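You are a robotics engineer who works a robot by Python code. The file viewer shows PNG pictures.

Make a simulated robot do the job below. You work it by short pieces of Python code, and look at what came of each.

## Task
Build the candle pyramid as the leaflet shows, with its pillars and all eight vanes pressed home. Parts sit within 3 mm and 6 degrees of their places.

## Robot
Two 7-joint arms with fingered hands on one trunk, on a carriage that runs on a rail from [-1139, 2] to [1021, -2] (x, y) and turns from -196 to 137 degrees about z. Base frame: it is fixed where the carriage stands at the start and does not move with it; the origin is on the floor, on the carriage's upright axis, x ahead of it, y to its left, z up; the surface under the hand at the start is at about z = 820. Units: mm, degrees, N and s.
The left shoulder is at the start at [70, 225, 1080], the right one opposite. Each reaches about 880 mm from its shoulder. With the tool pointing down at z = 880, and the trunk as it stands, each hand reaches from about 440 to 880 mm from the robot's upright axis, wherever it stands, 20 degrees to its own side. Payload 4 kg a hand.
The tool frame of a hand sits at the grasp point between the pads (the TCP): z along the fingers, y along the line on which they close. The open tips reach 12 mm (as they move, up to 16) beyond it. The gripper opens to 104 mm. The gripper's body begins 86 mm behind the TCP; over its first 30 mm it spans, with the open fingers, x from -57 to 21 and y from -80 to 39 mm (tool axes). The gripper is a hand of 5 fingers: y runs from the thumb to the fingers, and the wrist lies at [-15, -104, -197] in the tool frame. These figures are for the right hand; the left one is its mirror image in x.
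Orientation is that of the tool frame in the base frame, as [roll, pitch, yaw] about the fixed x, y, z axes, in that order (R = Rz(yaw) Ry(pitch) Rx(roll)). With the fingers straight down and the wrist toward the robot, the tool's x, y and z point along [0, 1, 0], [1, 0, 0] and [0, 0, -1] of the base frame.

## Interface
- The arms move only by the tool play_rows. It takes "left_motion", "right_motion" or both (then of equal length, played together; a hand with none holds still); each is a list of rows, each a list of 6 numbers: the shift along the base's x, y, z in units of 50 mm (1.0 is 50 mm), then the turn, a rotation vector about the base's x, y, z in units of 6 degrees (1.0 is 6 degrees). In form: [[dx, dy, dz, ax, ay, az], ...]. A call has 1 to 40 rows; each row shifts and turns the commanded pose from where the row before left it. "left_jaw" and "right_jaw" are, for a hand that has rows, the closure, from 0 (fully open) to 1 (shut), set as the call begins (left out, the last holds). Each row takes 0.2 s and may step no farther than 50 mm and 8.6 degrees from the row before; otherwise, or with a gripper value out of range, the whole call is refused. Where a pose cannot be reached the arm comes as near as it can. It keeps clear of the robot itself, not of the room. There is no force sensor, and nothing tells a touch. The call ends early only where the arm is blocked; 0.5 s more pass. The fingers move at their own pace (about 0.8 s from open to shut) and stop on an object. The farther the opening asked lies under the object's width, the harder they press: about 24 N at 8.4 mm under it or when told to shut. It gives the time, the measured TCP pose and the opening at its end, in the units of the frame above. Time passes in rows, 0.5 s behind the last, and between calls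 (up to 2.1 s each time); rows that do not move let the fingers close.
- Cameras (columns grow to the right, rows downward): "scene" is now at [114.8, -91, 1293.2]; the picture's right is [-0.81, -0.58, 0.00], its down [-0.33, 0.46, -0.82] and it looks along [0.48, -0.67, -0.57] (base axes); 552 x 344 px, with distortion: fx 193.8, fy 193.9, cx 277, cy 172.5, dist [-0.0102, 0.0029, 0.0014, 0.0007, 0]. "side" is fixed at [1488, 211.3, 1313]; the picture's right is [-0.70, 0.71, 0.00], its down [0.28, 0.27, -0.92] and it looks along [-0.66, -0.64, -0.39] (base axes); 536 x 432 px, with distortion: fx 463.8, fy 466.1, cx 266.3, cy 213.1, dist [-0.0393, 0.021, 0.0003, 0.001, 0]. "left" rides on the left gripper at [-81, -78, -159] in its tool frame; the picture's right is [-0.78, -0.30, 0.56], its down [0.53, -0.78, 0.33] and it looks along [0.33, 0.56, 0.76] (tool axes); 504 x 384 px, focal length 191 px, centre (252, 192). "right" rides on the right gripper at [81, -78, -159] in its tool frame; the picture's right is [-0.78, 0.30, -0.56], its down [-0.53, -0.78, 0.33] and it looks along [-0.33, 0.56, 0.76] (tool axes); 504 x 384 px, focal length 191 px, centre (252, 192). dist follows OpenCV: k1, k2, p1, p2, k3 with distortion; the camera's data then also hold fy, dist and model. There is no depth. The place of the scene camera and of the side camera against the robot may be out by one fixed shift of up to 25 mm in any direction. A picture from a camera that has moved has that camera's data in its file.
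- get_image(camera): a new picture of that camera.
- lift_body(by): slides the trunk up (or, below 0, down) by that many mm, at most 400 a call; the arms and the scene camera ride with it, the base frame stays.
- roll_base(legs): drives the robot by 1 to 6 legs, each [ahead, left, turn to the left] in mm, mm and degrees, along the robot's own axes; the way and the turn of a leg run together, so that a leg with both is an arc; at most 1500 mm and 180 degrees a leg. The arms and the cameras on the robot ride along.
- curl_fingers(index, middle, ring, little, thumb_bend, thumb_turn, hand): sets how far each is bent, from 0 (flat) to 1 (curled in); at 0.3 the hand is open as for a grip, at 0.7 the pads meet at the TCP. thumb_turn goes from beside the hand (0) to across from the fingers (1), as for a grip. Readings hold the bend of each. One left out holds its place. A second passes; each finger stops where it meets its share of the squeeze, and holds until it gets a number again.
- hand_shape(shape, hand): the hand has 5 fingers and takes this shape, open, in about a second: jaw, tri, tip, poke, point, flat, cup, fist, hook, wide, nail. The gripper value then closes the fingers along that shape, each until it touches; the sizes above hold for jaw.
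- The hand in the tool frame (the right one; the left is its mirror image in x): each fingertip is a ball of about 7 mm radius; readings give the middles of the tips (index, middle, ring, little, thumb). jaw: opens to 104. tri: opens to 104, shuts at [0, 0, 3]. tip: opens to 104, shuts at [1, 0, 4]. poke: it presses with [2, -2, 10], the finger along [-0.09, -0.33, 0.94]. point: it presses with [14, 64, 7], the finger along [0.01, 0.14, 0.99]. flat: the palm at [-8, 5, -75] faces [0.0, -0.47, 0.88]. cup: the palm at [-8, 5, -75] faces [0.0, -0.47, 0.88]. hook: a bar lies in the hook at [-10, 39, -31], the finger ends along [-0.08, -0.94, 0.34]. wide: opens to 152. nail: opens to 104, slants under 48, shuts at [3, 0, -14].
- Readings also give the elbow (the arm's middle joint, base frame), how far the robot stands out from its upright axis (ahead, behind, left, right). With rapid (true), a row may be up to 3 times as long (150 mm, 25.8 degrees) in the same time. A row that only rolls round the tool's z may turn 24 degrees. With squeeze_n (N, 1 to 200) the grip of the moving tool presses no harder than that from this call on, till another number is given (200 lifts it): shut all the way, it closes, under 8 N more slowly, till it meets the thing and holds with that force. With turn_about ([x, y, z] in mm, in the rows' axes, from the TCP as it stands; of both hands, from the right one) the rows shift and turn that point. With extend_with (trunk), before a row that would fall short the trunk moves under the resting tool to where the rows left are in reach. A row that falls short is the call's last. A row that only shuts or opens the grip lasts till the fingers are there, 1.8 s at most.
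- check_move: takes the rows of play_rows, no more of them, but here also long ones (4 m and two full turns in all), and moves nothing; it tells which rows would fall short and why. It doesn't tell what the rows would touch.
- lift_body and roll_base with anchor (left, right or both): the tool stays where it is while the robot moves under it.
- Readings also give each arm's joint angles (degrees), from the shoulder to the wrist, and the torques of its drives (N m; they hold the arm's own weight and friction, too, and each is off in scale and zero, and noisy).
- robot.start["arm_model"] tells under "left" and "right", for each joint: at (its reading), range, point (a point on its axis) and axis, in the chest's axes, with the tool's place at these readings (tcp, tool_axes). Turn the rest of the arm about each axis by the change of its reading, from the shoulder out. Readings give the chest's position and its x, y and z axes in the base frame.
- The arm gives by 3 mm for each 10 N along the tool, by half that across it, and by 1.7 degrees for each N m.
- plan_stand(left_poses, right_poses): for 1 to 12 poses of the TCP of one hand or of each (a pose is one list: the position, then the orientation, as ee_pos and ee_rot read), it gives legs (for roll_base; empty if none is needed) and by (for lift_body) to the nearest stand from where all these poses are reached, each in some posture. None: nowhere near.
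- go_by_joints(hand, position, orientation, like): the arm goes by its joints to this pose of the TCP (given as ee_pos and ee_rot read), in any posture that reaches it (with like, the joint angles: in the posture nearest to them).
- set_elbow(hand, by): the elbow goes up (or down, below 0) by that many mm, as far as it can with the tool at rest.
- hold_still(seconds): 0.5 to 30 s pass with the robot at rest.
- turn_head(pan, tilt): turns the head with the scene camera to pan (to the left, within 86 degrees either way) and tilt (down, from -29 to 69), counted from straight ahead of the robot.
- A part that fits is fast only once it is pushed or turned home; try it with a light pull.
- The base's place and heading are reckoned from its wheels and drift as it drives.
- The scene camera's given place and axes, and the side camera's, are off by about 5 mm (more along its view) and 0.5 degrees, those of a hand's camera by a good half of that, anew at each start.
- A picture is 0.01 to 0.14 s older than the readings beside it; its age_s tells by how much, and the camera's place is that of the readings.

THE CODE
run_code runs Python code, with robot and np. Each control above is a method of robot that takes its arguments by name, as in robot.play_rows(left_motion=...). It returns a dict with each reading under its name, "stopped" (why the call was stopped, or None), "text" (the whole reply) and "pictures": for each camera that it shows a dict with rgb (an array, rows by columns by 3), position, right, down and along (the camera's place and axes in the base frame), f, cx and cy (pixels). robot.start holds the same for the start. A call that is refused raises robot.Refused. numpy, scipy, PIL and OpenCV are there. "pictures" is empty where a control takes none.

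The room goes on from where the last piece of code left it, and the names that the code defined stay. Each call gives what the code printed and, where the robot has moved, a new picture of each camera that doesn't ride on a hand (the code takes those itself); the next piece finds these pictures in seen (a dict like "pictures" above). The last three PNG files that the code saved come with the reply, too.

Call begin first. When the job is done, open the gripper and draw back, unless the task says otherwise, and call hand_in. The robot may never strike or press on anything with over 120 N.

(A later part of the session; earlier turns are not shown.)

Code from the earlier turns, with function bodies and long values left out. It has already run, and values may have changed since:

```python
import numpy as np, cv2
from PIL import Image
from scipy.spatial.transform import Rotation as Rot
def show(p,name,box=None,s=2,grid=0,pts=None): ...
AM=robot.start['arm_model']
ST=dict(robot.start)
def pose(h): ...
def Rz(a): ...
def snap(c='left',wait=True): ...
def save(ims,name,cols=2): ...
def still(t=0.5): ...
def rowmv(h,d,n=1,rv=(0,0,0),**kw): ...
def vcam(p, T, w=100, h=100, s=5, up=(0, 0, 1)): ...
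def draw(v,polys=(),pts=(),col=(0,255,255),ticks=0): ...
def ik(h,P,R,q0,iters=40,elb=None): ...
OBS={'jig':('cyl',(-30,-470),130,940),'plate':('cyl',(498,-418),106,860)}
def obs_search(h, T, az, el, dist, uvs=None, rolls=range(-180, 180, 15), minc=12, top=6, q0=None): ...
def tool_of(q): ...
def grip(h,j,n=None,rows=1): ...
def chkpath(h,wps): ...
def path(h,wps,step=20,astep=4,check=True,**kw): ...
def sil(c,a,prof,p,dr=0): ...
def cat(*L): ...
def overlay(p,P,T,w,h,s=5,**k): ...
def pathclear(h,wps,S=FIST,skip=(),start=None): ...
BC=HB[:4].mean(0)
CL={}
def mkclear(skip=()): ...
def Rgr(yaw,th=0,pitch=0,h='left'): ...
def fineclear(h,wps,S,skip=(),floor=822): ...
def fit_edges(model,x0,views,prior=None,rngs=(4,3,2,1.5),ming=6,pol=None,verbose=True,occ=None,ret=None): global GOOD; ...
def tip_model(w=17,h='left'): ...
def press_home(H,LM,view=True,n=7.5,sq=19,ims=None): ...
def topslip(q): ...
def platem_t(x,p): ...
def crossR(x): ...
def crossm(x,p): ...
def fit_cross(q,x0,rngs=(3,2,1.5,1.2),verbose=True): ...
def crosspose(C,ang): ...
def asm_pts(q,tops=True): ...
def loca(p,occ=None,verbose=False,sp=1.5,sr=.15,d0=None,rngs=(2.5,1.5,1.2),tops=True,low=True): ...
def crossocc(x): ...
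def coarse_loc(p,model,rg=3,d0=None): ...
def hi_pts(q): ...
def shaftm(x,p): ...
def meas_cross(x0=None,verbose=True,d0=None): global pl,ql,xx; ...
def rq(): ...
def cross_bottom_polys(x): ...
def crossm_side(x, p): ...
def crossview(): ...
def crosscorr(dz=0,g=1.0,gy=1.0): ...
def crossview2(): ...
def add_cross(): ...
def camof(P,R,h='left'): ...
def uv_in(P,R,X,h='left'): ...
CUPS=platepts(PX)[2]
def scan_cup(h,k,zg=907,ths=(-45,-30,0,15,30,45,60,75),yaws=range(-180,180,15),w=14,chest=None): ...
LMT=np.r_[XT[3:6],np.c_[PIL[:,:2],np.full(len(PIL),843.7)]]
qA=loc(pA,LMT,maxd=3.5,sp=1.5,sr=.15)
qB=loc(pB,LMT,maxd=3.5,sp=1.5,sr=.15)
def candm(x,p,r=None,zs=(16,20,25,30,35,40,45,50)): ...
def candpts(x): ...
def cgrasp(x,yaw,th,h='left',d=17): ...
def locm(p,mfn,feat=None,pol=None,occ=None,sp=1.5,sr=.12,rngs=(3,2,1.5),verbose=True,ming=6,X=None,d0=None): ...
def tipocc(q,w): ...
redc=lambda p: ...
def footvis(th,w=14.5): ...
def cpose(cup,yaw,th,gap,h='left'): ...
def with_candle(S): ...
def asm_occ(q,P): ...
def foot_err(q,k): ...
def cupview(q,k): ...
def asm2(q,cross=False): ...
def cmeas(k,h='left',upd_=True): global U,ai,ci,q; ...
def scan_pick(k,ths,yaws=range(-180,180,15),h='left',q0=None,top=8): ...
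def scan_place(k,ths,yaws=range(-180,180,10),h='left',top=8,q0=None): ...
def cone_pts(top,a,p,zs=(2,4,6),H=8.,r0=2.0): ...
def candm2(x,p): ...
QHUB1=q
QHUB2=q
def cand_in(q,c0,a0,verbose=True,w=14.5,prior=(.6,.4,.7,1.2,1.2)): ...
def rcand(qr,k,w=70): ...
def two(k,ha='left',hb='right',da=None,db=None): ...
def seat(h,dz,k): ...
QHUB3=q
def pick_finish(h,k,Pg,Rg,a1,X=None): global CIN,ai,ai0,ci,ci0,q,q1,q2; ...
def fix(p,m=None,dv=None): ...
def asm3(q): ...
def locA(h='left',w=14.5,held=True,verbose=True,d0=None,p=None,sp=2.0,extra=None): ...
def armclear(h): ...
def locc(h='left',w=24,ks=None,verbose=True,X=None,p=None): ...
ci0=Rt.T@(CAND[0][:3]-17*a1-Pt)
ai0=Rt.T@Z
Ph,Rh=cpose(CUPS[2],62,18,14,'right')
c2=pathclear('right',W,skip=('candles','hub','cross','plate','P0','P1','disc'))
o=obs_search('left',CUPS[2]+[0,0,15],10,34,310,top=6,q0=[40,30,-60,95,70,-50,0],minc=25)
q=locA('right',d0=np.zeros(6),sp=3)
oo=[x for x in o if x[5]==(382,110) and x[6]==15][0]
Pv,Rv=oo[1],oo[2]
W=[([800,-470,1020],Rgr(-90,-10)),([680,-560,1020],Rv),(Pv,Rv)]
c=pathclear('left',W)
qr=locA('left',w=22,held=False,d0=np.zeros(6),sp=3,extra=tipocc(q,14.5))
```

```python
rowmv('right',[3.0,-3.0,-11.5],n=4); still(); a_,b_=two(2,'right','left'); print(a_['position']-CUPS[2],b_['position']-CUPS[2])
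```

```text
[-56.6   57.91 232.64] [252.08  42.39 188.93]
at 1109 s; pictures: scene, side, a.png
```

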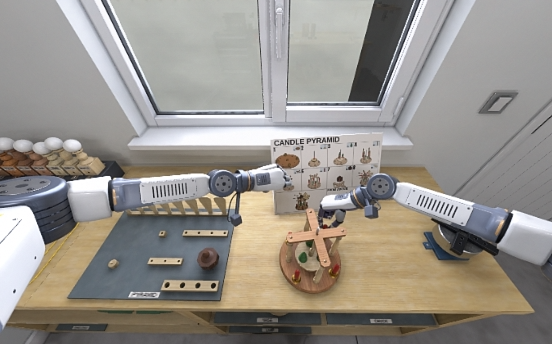

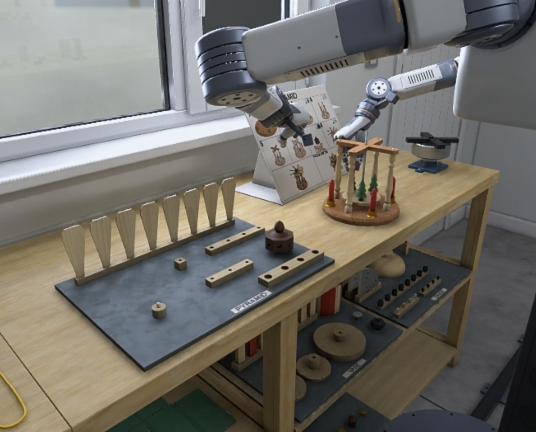

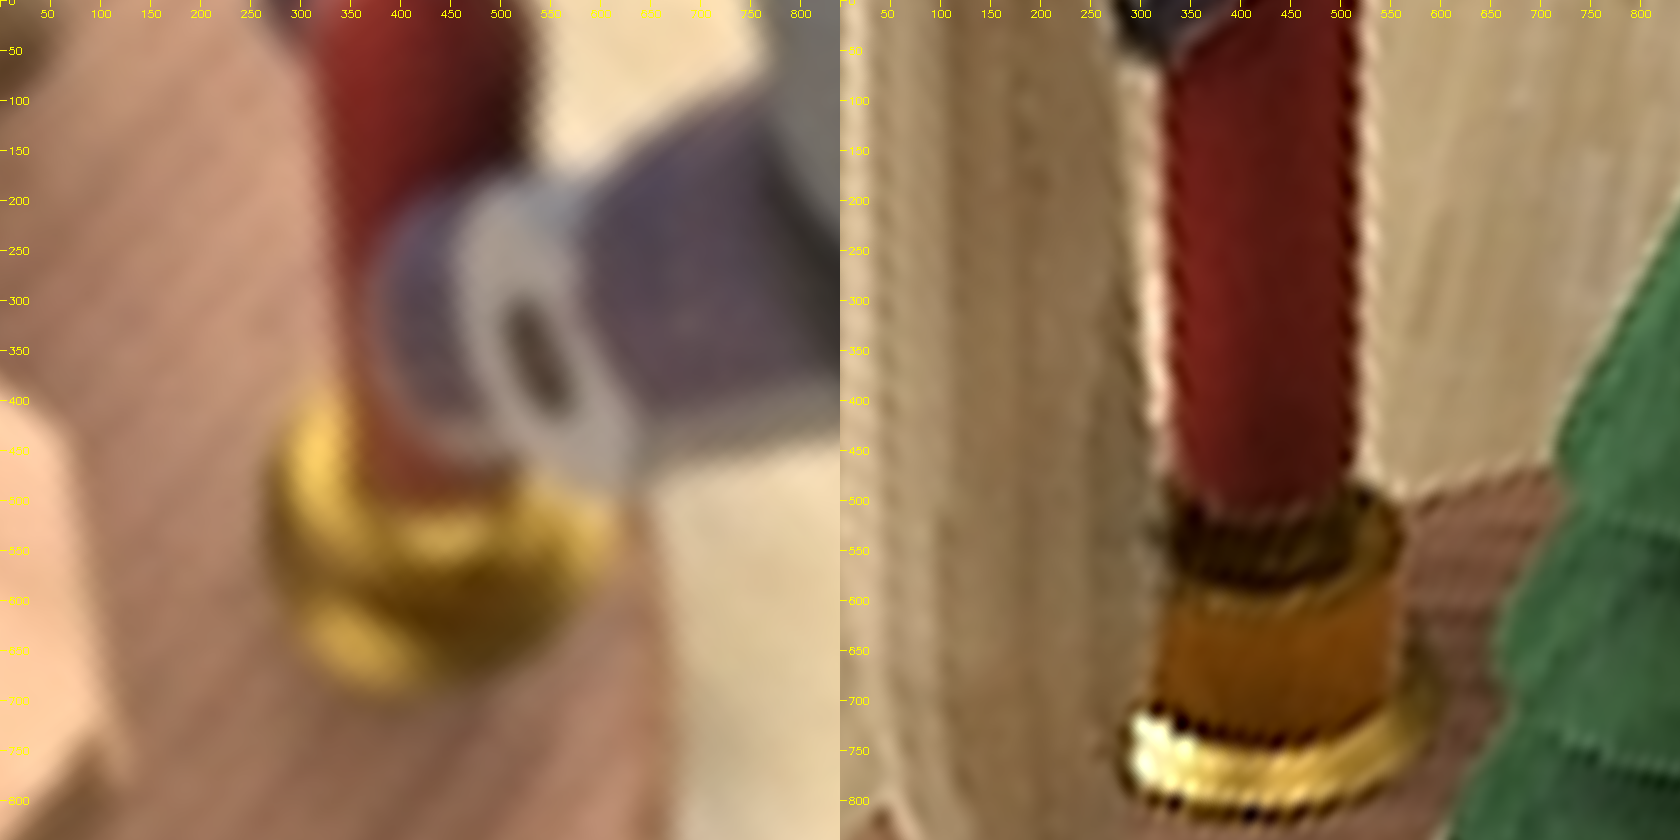

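```python
rowmv('right',[0.6,0.1,-2.5],n=2); still(); a_,b_=two(2,'right','left'); imA=np.array(Image.open('a.png'))
z0=pose('right')[0]; rowmv('right',[0,0,-6.5],n=4); still(); print(pose('right')[0]-z0,ST['right_fingertips'])
a_,b_=two(2,'right','left'); imB=np.array(Image.open('a.png'))
save([imA,imB],'a',1)
```

```text
[-0.1  0.3 -6.5] [[0.9, 10.0, 3.4], [-8.2, -3.4, -56.9], [-24.6, -5.6, -64.4], [-36.9, -6.0, -69.8], [0.1, -14.0, 2.6]]
at 1112 s; pictures: scene, side, a.png
```

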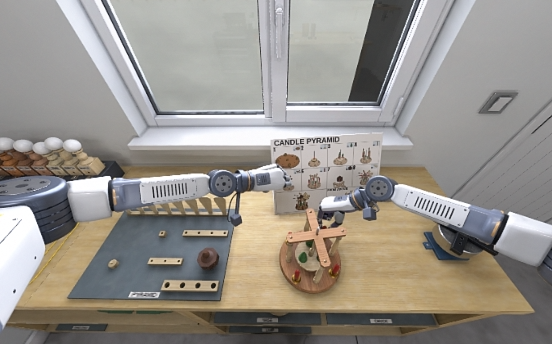

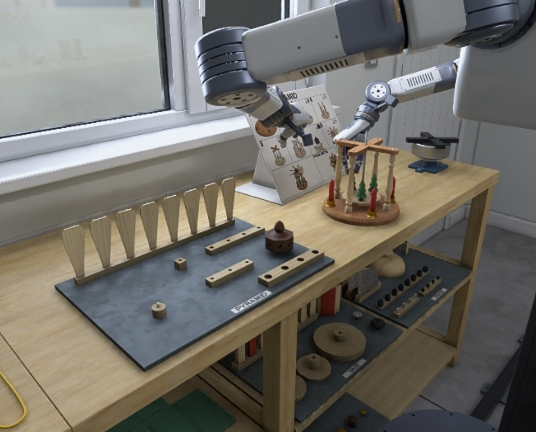

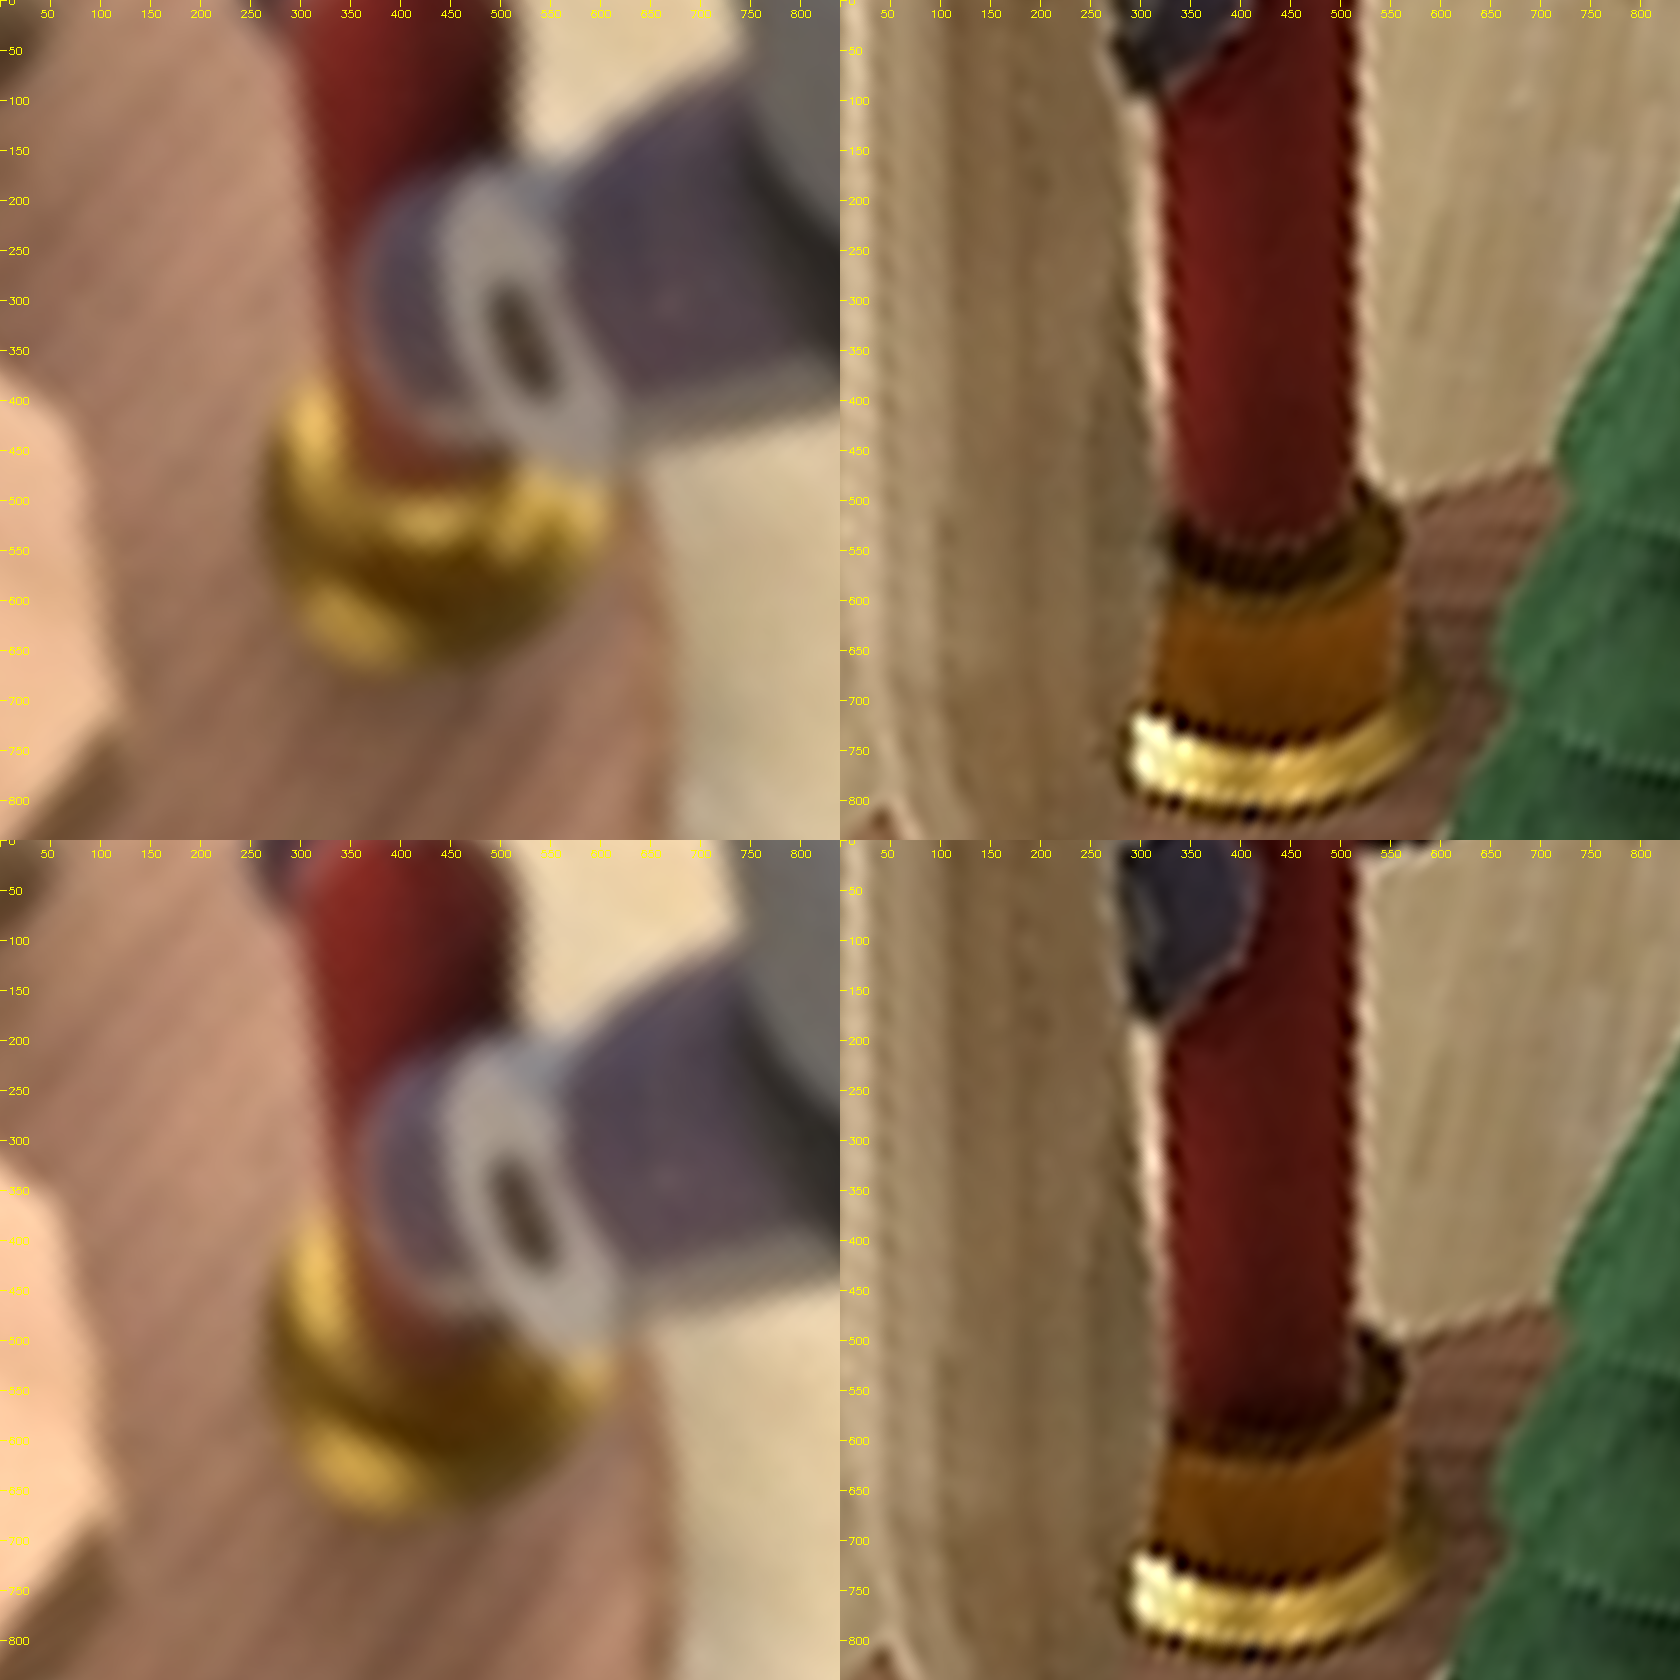

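```python
seat('right',(6.5,3,1.0),2)
grip('right',0.70,200,rows=2); still()
rowmv('right',[-6,-8,38],n=5); rowmv('right',[-50,-20,40],n=4); still()
CUPFREE=[]; CL['k2']=candpts(np.r_[CUPS[2][:2],913,0,0])
b_=fix(snap('left'),dv=qr['dv']); a_=locA('right',w=22,held=False,d0=q['dv'])
xc=[np.r_[CUPS[k][:2],913,0,0] for k in range(4)]
save([overlay(b_,np.concatenate([np.r_[candm2(x,b_)[0],[x[:3]]] for x in xc[2:]]),CUPS[2]+[0,0,10],160,200,4.5),overlay(a_,np.concatenate([np.r_[candm2(x,a_)[0],[x[:3]]] for x in xc]),np.r_[BC[:2],890],220,200,4.5)],'a')
```

```text
moved [-1.1  0.7 -5.4] z 901.1 slide up -1.4120417441692392 [[0.9, 10.0, 3.4], [0.1, -14.0, 2.6]]
moved [ 1.1  0.2 -3.7] z 897.4 slide up -1.51603139444781 [[0.9, 10.0, 3.4], [0.1, -14.0, 2.6]]
moved [ 0.   0.3 -1.4] z 896.0 slide up -1.1980579571862524 [[0.9, 10.0, 3.4], [0.1, -14.0, 2.6]]
gap 31.8 tips [[0.7, 23.2, 4.0], [-9.1, -4.5, -48.2], [-25.0, -6.0, -57.0], [-36.4, -9.1, -61.8], [-0.5, -24.2, 3.4]]
locm right [ 1.68  2.43 -0.81 -0.08  0.    0.07] sd [0.51 0.33 0.66] n 84 0 med 0.28
at 1121 s; pictures: scene, side, a.png
```

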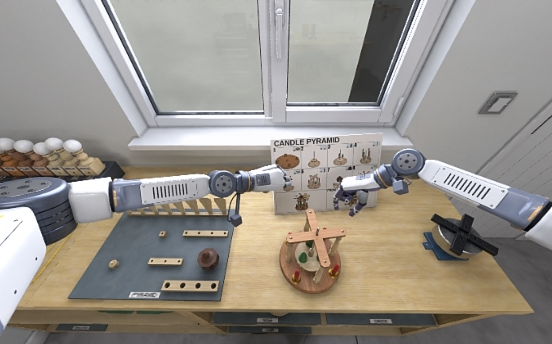

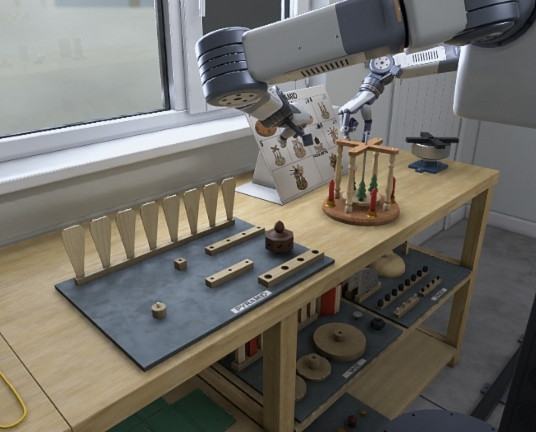

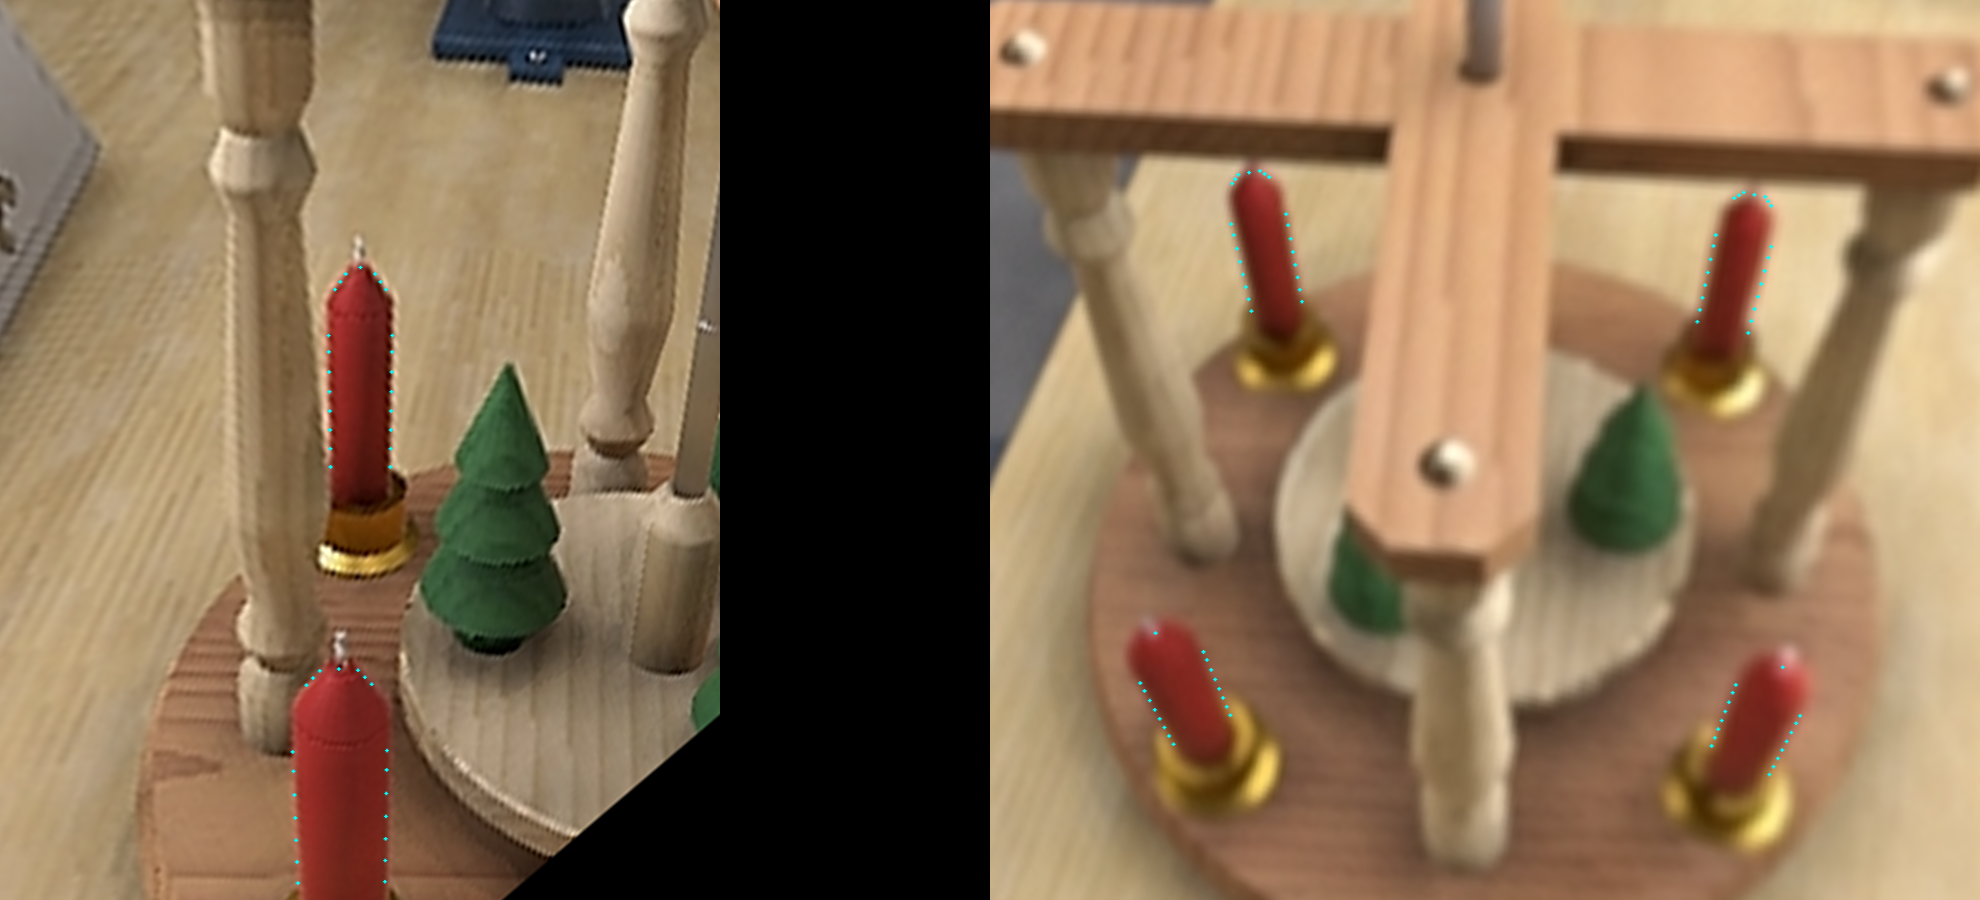

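```python
T=np.array([822,-404,865.])
ims=[draw(vcam(v,T,90,90,10),ticks=50) for v in(QHUB1,QHUB2,QHUB3,qA)]
save(ims,'a')
for v in(QHUB1,QHUB2,QHUB3,qA,qB): d=v['position']-T; print(v['position'],np.degrees(np.arctan2(d[1],d[0])),np.degrees(np.arcsin(d[2]/np.linalg.norm(d))),np.linalg.norm(d))
```

```text
[1019.72 -170.71  898.79] 49.71823412249435 6.305529696008303 307.6667215686831
[1005.77 -178.29  876.61] 50.84788756326042 2.285212850692615 291.29055552174384
[1063.19 -168.47  974.23] 44.319731768236856 17.953082557941595 354.37496254538183
[ 804.02 -225.83 1077.38] 95.76356485890445 49.86244915447092 277.80206485505556
[ 968.86 -356.92 1112.15] 17.773309292663644 58.036606027525046 291.3226652415802
at 1121 s; pictures: a.png
```

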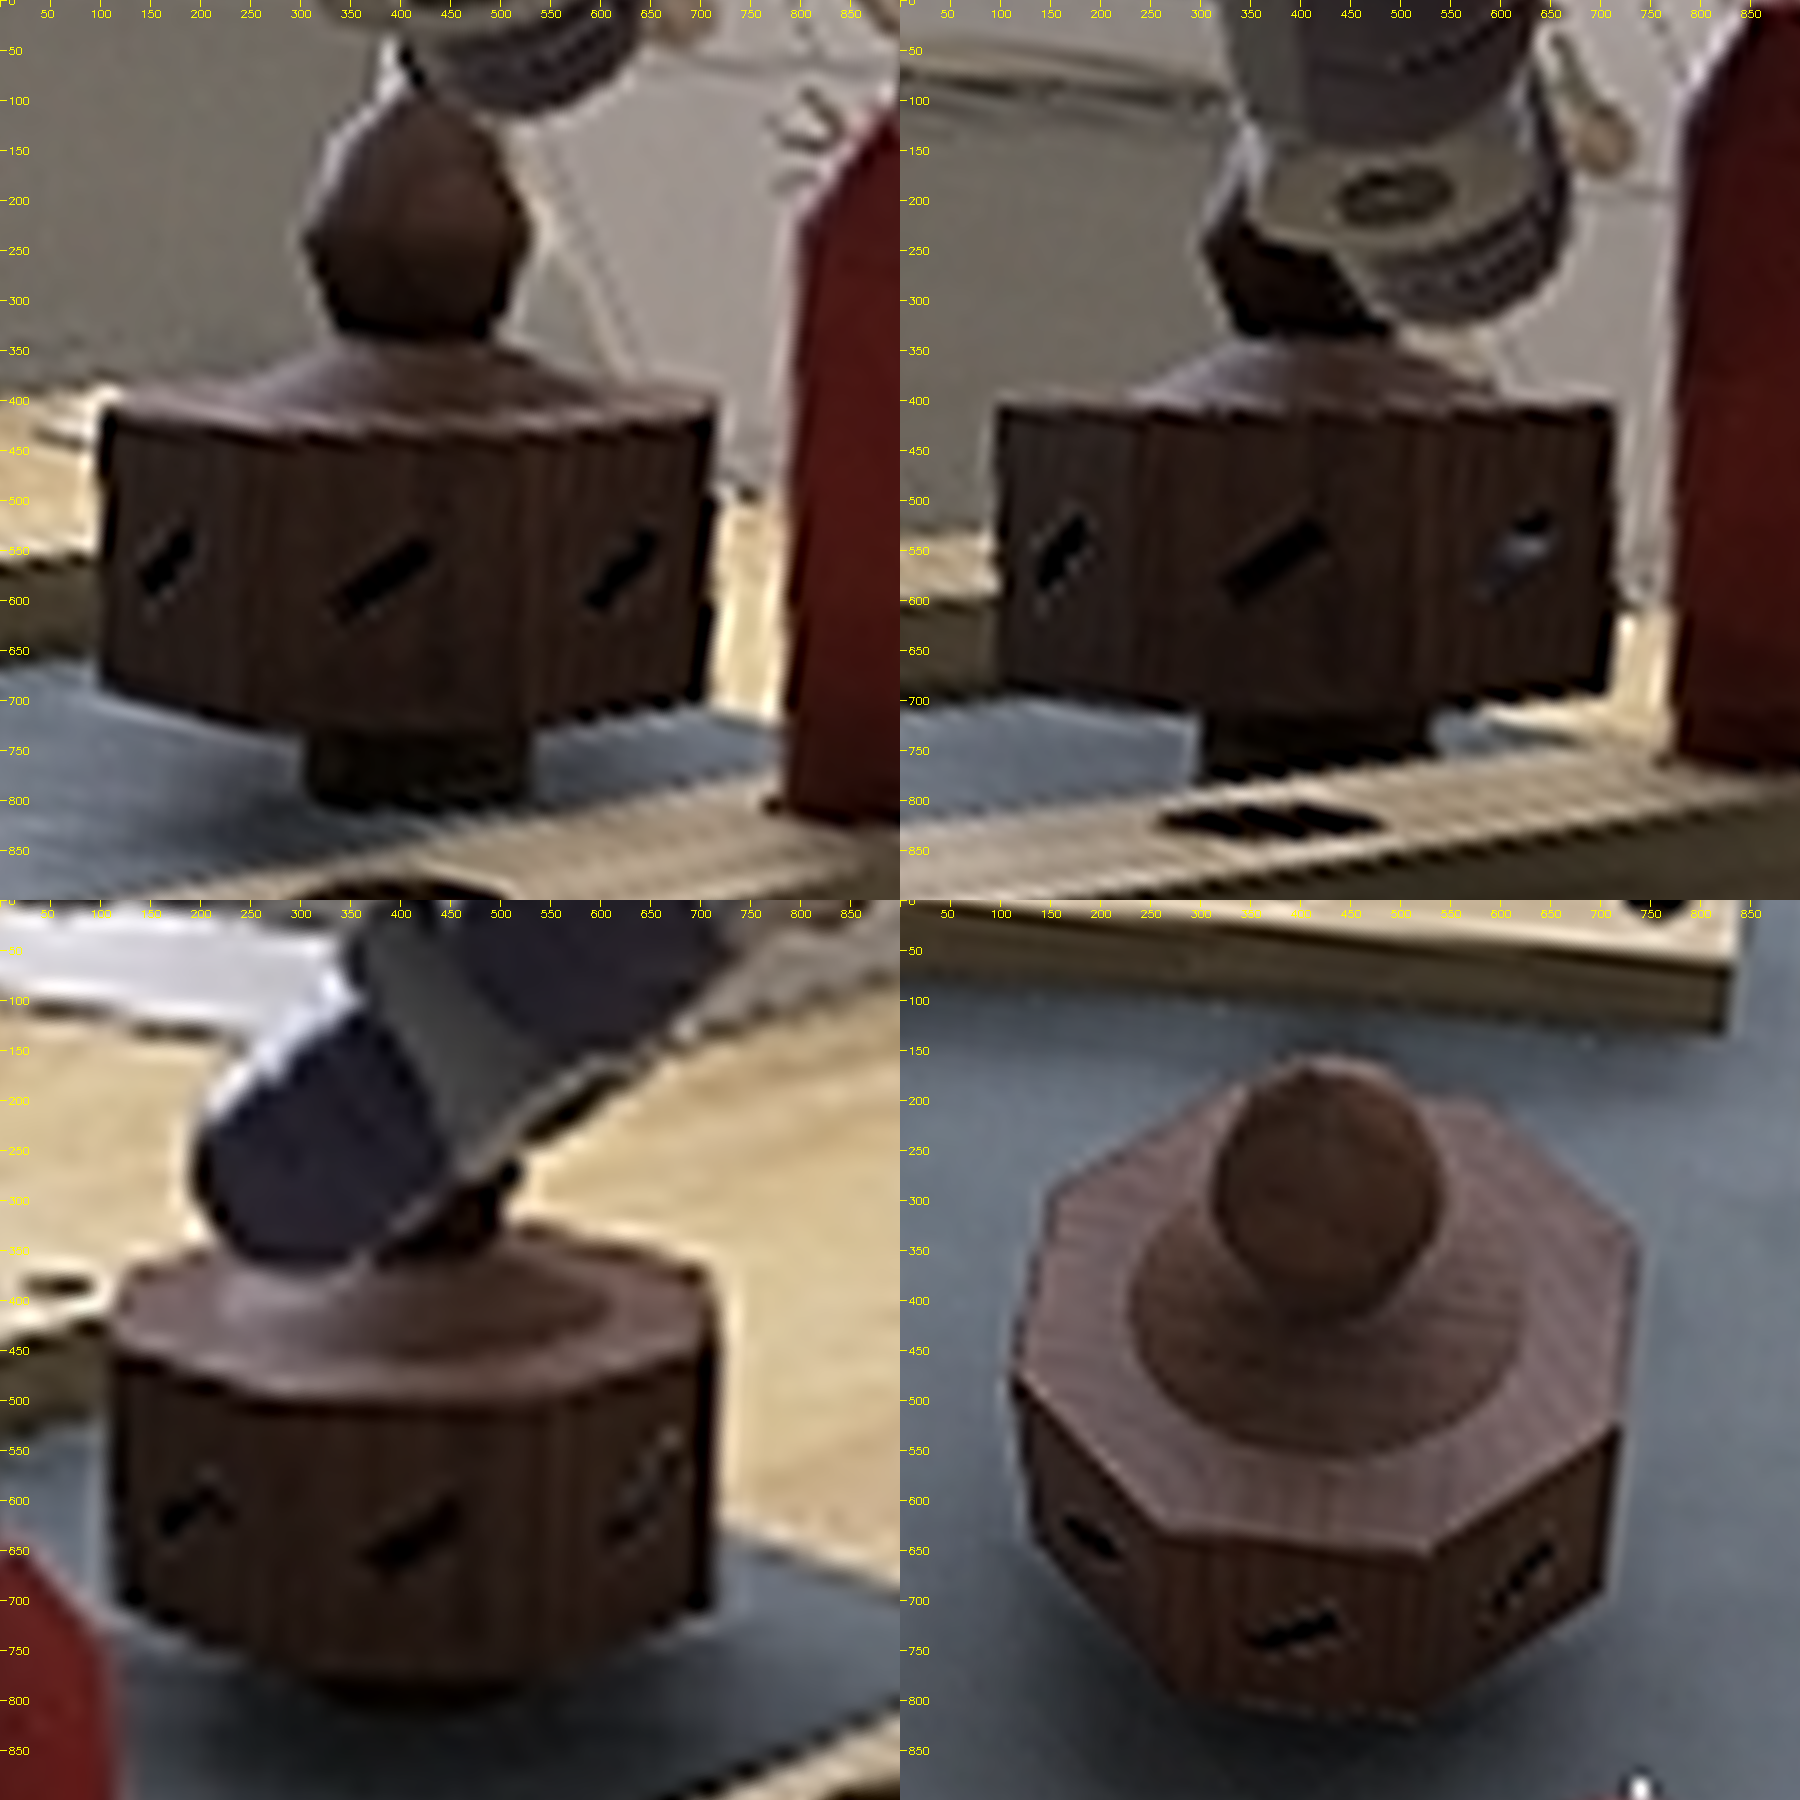

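```python
HA=29.5; HH=28.0   # apothem, height
def hubR(x): return Rot.from_euler('xyz',x[3:6],degrees=True).as_matrix()
def hub_edges(c,R,p,A=None,H=None,ts=(-.7,-.35,0,.35,.7),top=True,bot=True,vert=True):
    # c: centre of the octagon (slot height); R: columns x (face 0 normal), y, z
    A=HA if A is None else A; H=HH if H is None else H; hw=A*np.tan(np.pi/8); n=R[:,2]; C=p['position']; L=[]
    E=[R@Rz(45*k)@[1,0,0] for k in range(8)]; vis=[(C-(c+A*e))@e>0 for e in E]; above=(C-c)@n>H/2; below=(C-c)@n<-H/2
    for k,e in enumerate(E):
        f=np.cross(n,e); P=np.array([c+A*e+f*hw*t for t in ts])
        if top and (vis[k] or above): Q=P+n*H/2; L.append((Q,Q+(e if not vis[k] else n),Q+f))
        if bot and (vis[k] or below): Q=P-n*H/2; L.append((Q,Q+(-n if vis[k] else e),Q+f))
        if vert and vis[k]!=vis[(k+1)%8]:
            v=A*e+f*hw; Q=np.array([c+v+n*H/2*t for t in ts]); L.append((Q,Q+v/A,Q+n))
    return cat(*L)
def hm0(x,p): return hub_edges(x[:3],Rz(x[3]),p,x[4],x[5])
views=[qA,qB,QHUB1,QHUB2,QHUB3]
x=np.array([823.5,-406.5,855,45,29.5,28])
x=fit_edges(hm0,x,views,prior=(3,3,3,5,2,2),rngs=(4,3,2,1.5,1.2)); HX=x
save([overlay(v,hm0(x,v)[0],x[:3]+[0,0,10],90,90,7) for v in views],'a',3)
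```

```text
Traceback (most recent call last):
  File "code272", line 17, in <module>
    x=fit_edges(hm0,x,views,prior=(3,3,3,5,2,2),rngs=(4,3,2,1.5,1.2)); HX=x
  File "code86", line 27, in fit_edges
    x,r,sd=gn(res,x,iters=6,robust=1.5)
           ~~^^^^^^^^^^^^^^^^^^^^^^^^^^
  File "code22", line 7, in gn
    r=res(x); J=np.stack([(res(x+eps*e)-r)/eps for e in np.eye(len(x))],1)
  File "code86", line 26, in res
    def res(y): return np.r_[np.concatenate([np.nan_to_num(((proj(p,model(y,p)[0])-d[0])*d[1]).sum(1)*d[2])/0.3 for p,d in zip(views,D)]),(y-x0)/pr]
                                                             ~~~~~~~~~~~~~~~~~~~~~^~~~~
ValueError: operands could not be broadcast together with shapes (70,2) (65,2)
at 1121 s; pictures: none, as the robot has not moved
```

```python
def hub_edges(c,R,p,ref,A=None,H=None,ts=(-.7,-.35,0,.35,.7),top=True,bot=True,vert=True):
    A=HA if A is None else A; H=HH if H is None else H; hw=A*np.tan(np.pi/8); n=R[:,2]; C=p['position']; L=[]; c0,R0=ref
    E=[R@Rz(45*k)@[1,0,0] for k in range(8)]; vis=[(C-c0)@(R0@Rz(45*k)@[1,0,0])>HA for k in range(8)]; above=(C-c0)@R0[:,2]>HH/2; below=(C-c0)@R0[:,2]<-HH/2
    for k,e in enumerate(E):
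        f=np.cross(n,e); P=np.array([c+A*e+f*hw*t for t in ts])
        if top and (vis[k] or above): Q=P+n*H/2; L.append((Q,Q+(e if not vis[k] else n),Q+f))
        if bot and (vis[k] or below): Q=P-n*H/2; L.append((Q,Q+(-n if vis[k] else e),Q+f))
        if vert and vis[k]!=vis[(k+1)%8]:
            v=A*e+f*hw; Q=np.array([c+v+n*H/2*t for t in ts]); L.append((Q,Q+v/A,Q+n))
    return cat(*L)
x=np.array([823.5,-406.5,855,45,29.5,28]); ref=(x[:3].copy(),Rz(45))
def hm0(x,p): return hub_edges(x[:3],Rz(x[3]),p,ref,x[4],x[5])
x=fit_edges(hm0,x,views,prior=(3,3,3,5,2,2),rngs=(4,3,2,1.5,1.2)); HX=x
save([overlay(v,hm0(x,v)[0],x[:3]+[0,0,10],90,90,7) for v in views],'a',3)
```

```text
fit [ 824.46 -406.29  856.11   44.08   29.86   27.57] sd [0.06 0.06 0.05 0.3  0.04 0.09] ['64/65 med 0.15', '68/70 med 0.16', '63/65 med 0.18', '70/70 med 0.31', '64/65 med 0.17']
at 1121 s; pictures: a.png
```

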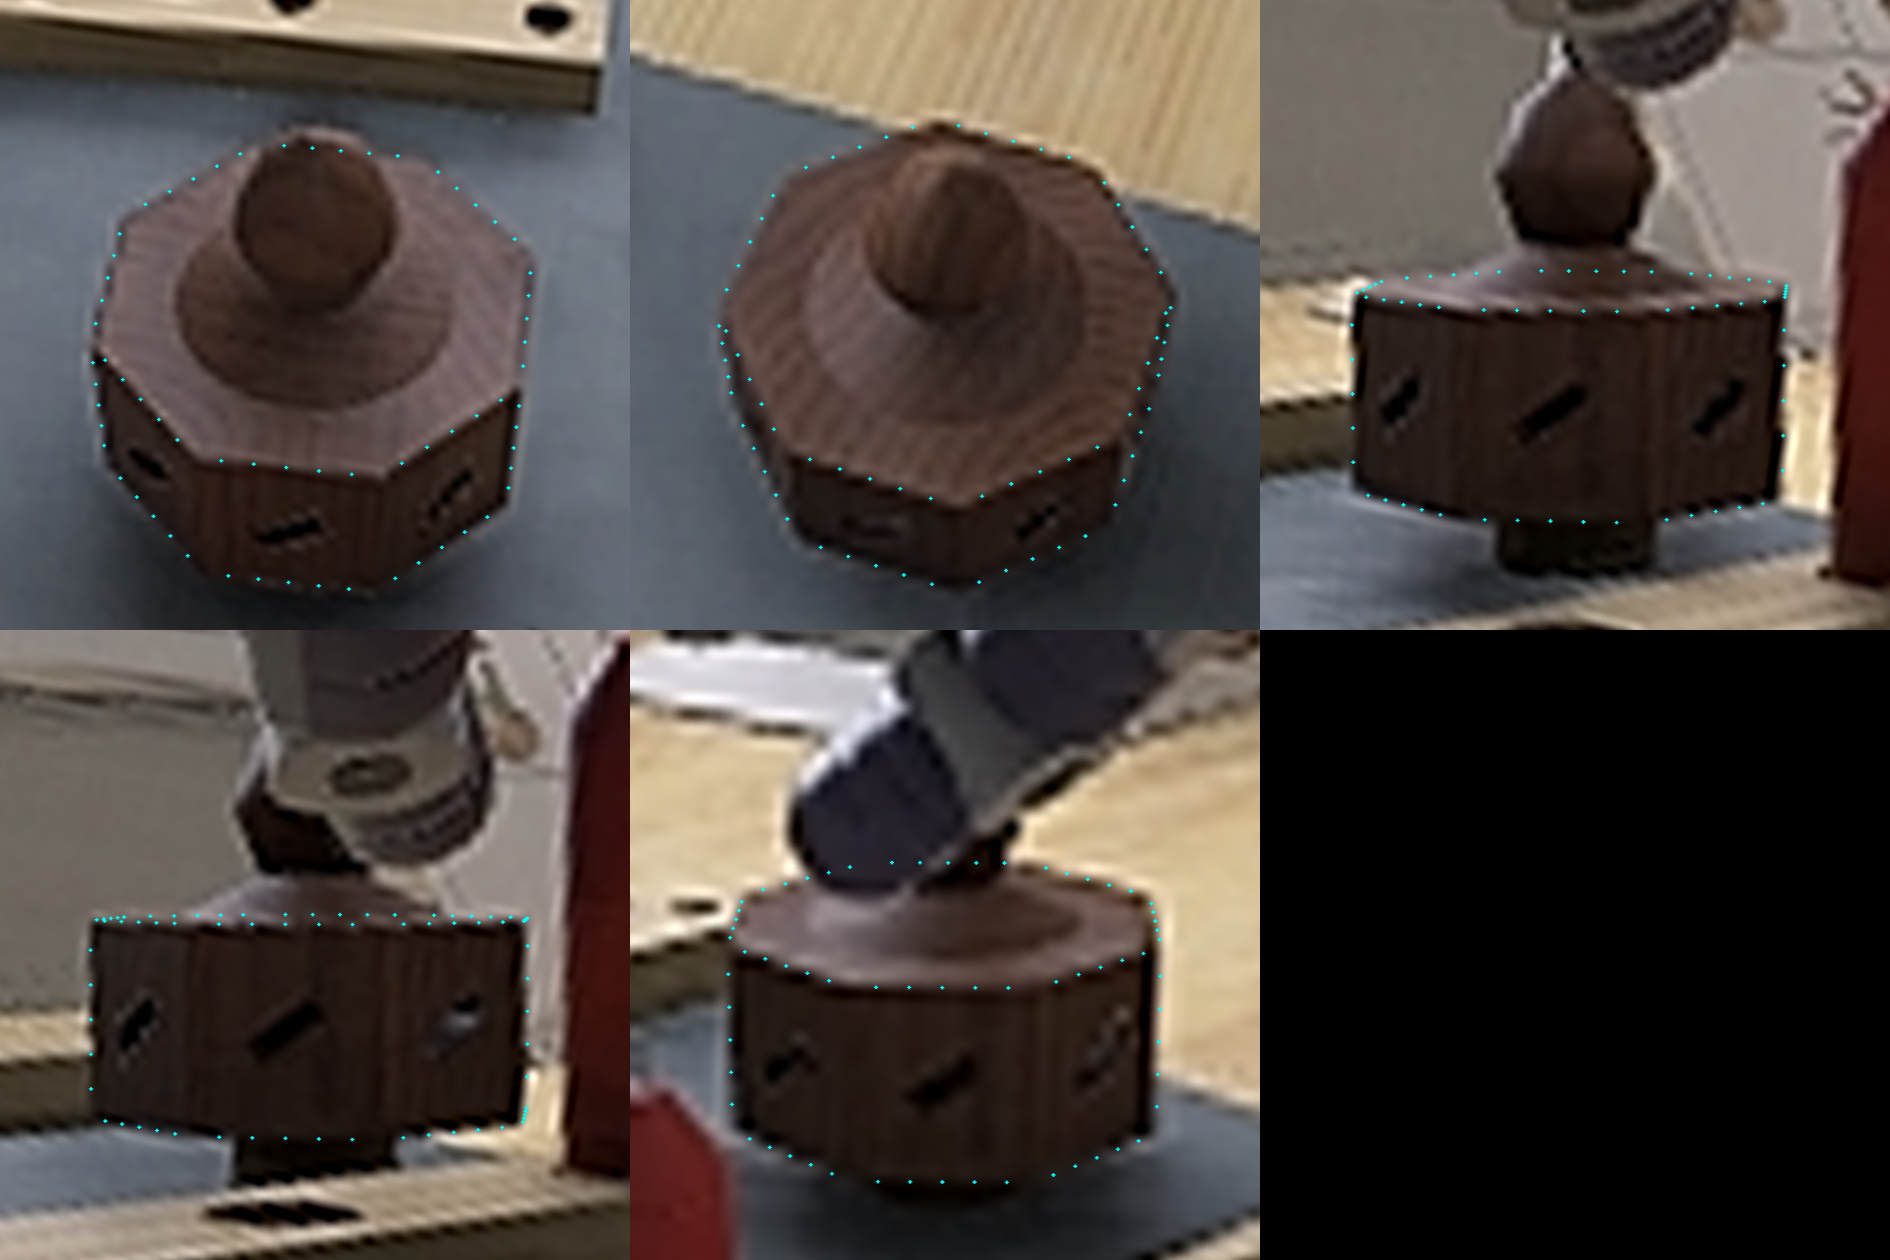

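```python
HA,HH=30.,28.
HC0=np.array([824.46,-406.29,856.1]); HANG0=44.1
KNOB=[(14,20),(17,14),(20.3,8),(25,9.5),(31,11.3),(36,9.5),(40,7),(46,0.5)]
def hubpts(c,R=np.eye(3),knob=True):
    L=[np.r_[c+R@Rz(45*k)@[26,t,z],4] for k in range(8) for t in(-10,-5,0,5,10) for z in(-10,-5,0,5,10)]
    L+=[np.r_[c+R@[r*np.cos(t),r*np.sin(t),z],4] for r,z in((20,10),(14,12),(9,15)) for t in np.linspace(0,6.28,20)]
    if knob: L+=[np.r_[c+R@[0,0,z],r] for z,r in((22,8),(27,10),(31,11),(35,9),(39,6),(43,3))]
    return L
CL['hub']=hubpts(HC0,Rz(HANG0),knob=False); OBS.pop('candles',None); OBS['crack']=('box',(775,-345,820),(950,-318,845))
f=mkclear(); rng=np.array(AM['left']['range'])
for th in(-40,-30,0):
    for yaw in(-135,-120,-105,-90,-60,-40):
        R=Rgr(yaw,th); P=HC0+[0,0,28]-R@[0,0,3.4]; c=f(tip_model(19),P,R,830)
        o=[]
        for Pp in(P,np.r_[BC[:2],1060],np.r_[BC[:2],1095]):
            qq,pts=ik('left',Pp,R,np.array([40,50,-80,110,70,-45,-60.]),60); o.append(None if qq is None else (int(np.minimum(qq-rng[:,0],rng[:,1]-qq).min()),qq.round().astype(int).tolist()))
        print(th,yaw,c[:2],o[0],o[2])
```

```text
-40 -135 (4.5, 'hub') (21, [34, 67, -70, 100, 125, -50, -151]) (28, [62, 26, -71, 115, 81, -54, -69])
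-40 -120 (4.6, 'hub') (29, [31, 71, -71, 107, 125, -33, -143]) (22, [63, 26, -75, 122, 60, -53, -41])
-40 -105 (4.6, 'hub') (30, [32, 74, -78, 114, 118, -15, -127]) (17, [59, 22, -74, 126, 40, -64, -21])
-40 -90 (4.5, 'hub') (24, [15, 73, -63, 120, 35, -10, -40]) (16, [56, 15, -75, 127, 25, -78, -6])
-40 -60 (4.5, 'hub') (17, [-1, 61, -50, 127, -13, -41, 11]) (9, [51, 0, -77, 121, 4, -106, 11])
-40 -40 (4.5, 'hub') (16, [-3, 48, -47, 127, -21, -63, 17]) (10, [103, -12, -109, 112, 52, -96, 74])
-30 -135 (4.5, 'hub') (36, [41, 65, -74, 100, 117, -55, -135]) (34, [65, 22, -70, 110, 87, -63, -66])
-30 -120 (4.6, 'hub') (37, [38, 69, -74, 106, 114, -41, -123]) (27, [63, 22, -71, 116, 70, -62, -43])
-30 -105 (4.6, 'hub') (31, [36, 72, -76, 113, 103, -26, -104]) (22, [64, 21, -74, 121, 54, -64, -20])
-30 -90 (4.5, 'hub') (25, [31, 73, -74, 118, 64, -17, -58]) (20, [61, 16, -73, 124, 39, -76, -3])
-30 -60 (4.5, 'hub') (17, [9, 65, -55, 126, 5, -39, 9]) (12, [55, 3, -73, 121, 18, -102, 19])
-30 -40 (4.5, 'hub') (15, [5, 55, -52, 128, -6, -59, 24]) (4, [72, -2, -87, 114, 28, -110, 51])
0 -135 (4.7, 'hub') (38, [55, 52, -82, 92, 106, -77, -104]) (29, [72, 8, -71, 87, 102, -86, -59])
0 -120 (4.8, 'hub') (46, [52, 56, -79, 95, 106, -69, -93]) (34, [69, 11, -69, 94, 95, -80, -43])
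0 -105 (4.7, 'hub') (44, [48, 60, -76, 99, 104, -59, -81]) (36, [66, 13, -67, 100, 85, -76, -26])
0 -90 (4.6, 'hub') (39, [43, 63, -74, 104, 99, -49, -67]) (37, [64, 15, -66, 107, 74, -75, -8])
0 -60 (4.7, 'hub') (30, [34, 68, -68, 114, 72, -34, -22]) (28, [60, 13, -66, 116, 50, -83, 28])
0 -40 (4.7, 'hub') (24, [23, 68, -60, 120, 42, -37, 18]) (17, [54, 7, -64, 118, 34, -97, 44])
at 1121 s; pictures: none, as the robot has not moved
```

```python
Rg=Rgr(-125,-30); Pg=HC0+[0,0,28]-Rg@[0,-0.3,3.4]
W=[([690,-550,1020],pose('left')[1]),([800,-440,1000],Rg),(Pg+[0,0,40],Rg)]
c=pathclear('left',W,skip=('hub',)); print(c,chkpath('left',W+[(Pg,Rg)])[:50]); assert c[0]>25
path('left',W,step=28,astep=5); grip('left',0.62,200,rows=2); still()
def knobm(c,R,p,zs=(27,31,35)):
    return sil(c,R[:,2],[(z,np.interp(z,*zip(*KNOB))) for z in zs],p)
def hub_occ(c,R): return np.array([np.r_[c+R@[0,0,z],r] for z,r in((17,11),(22,9),(27,10),(31,11),(35,9),(39,6.5),(43,3))])
def loch(h='left',c=None,R=None,w=25,verbose=True,sp=2,X=None):
    p=snap(h); ref=(c,R)
    return locm(p,lambda q: hub_edges(c,R,q,ref),None,None,np.r_[tipocc(fix(p),w),hub_occ(c,R)],verbose=verbose,sp=sp,X=X,rngs=(3,2,1.5,1.2))
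q=loch('left',HC0,Rz(HANG0),X=LMT); Pt,Rt=tool_of(q); print(Pt-W[-1][0],np.degrees(Rot.from_matrix(Rt@Rg.T).as_rotvec()))
save([overlay(q,q['used'],HC0+[0,0,25],110,110,8),show(q,None,s=1.95)],'a')
```

```text
(72.5, 'cross', 0, array([ 604., -583., 1003.])) every row is in reach
left fingertips at the last 
left at [ 827.5 -404.3  927.3] err [2.31 0.43 0.26] q [50.1, 72.2, -82.5, 109.3, 119.2, -45.1, -125.5] elbow [1137.1, -166.5, 1243.4] tips [[0.4, 22.6, 4.6], [7.5, -4.3, -46.7], [0.3, -23.2, 2.8]]
gap 37.7 tips [[-0.6, 26.5, 4.0], [7.5, -4.3, -46.7], [25.8, -6.8, -54.7], [36.5, -8.9, -62.7], [0.0, -28.0, 3.5]]
locm left [ 0.1  -0.29  0.58  0.07  0.06  0.  ] sd [0.24 0.21 0.23] n 63 6 med 0.29
[ 2.77 -1.41  2.56] [-0.12  0.3   0.16]
at 1126 s; pictures: scene, side, a.png
```

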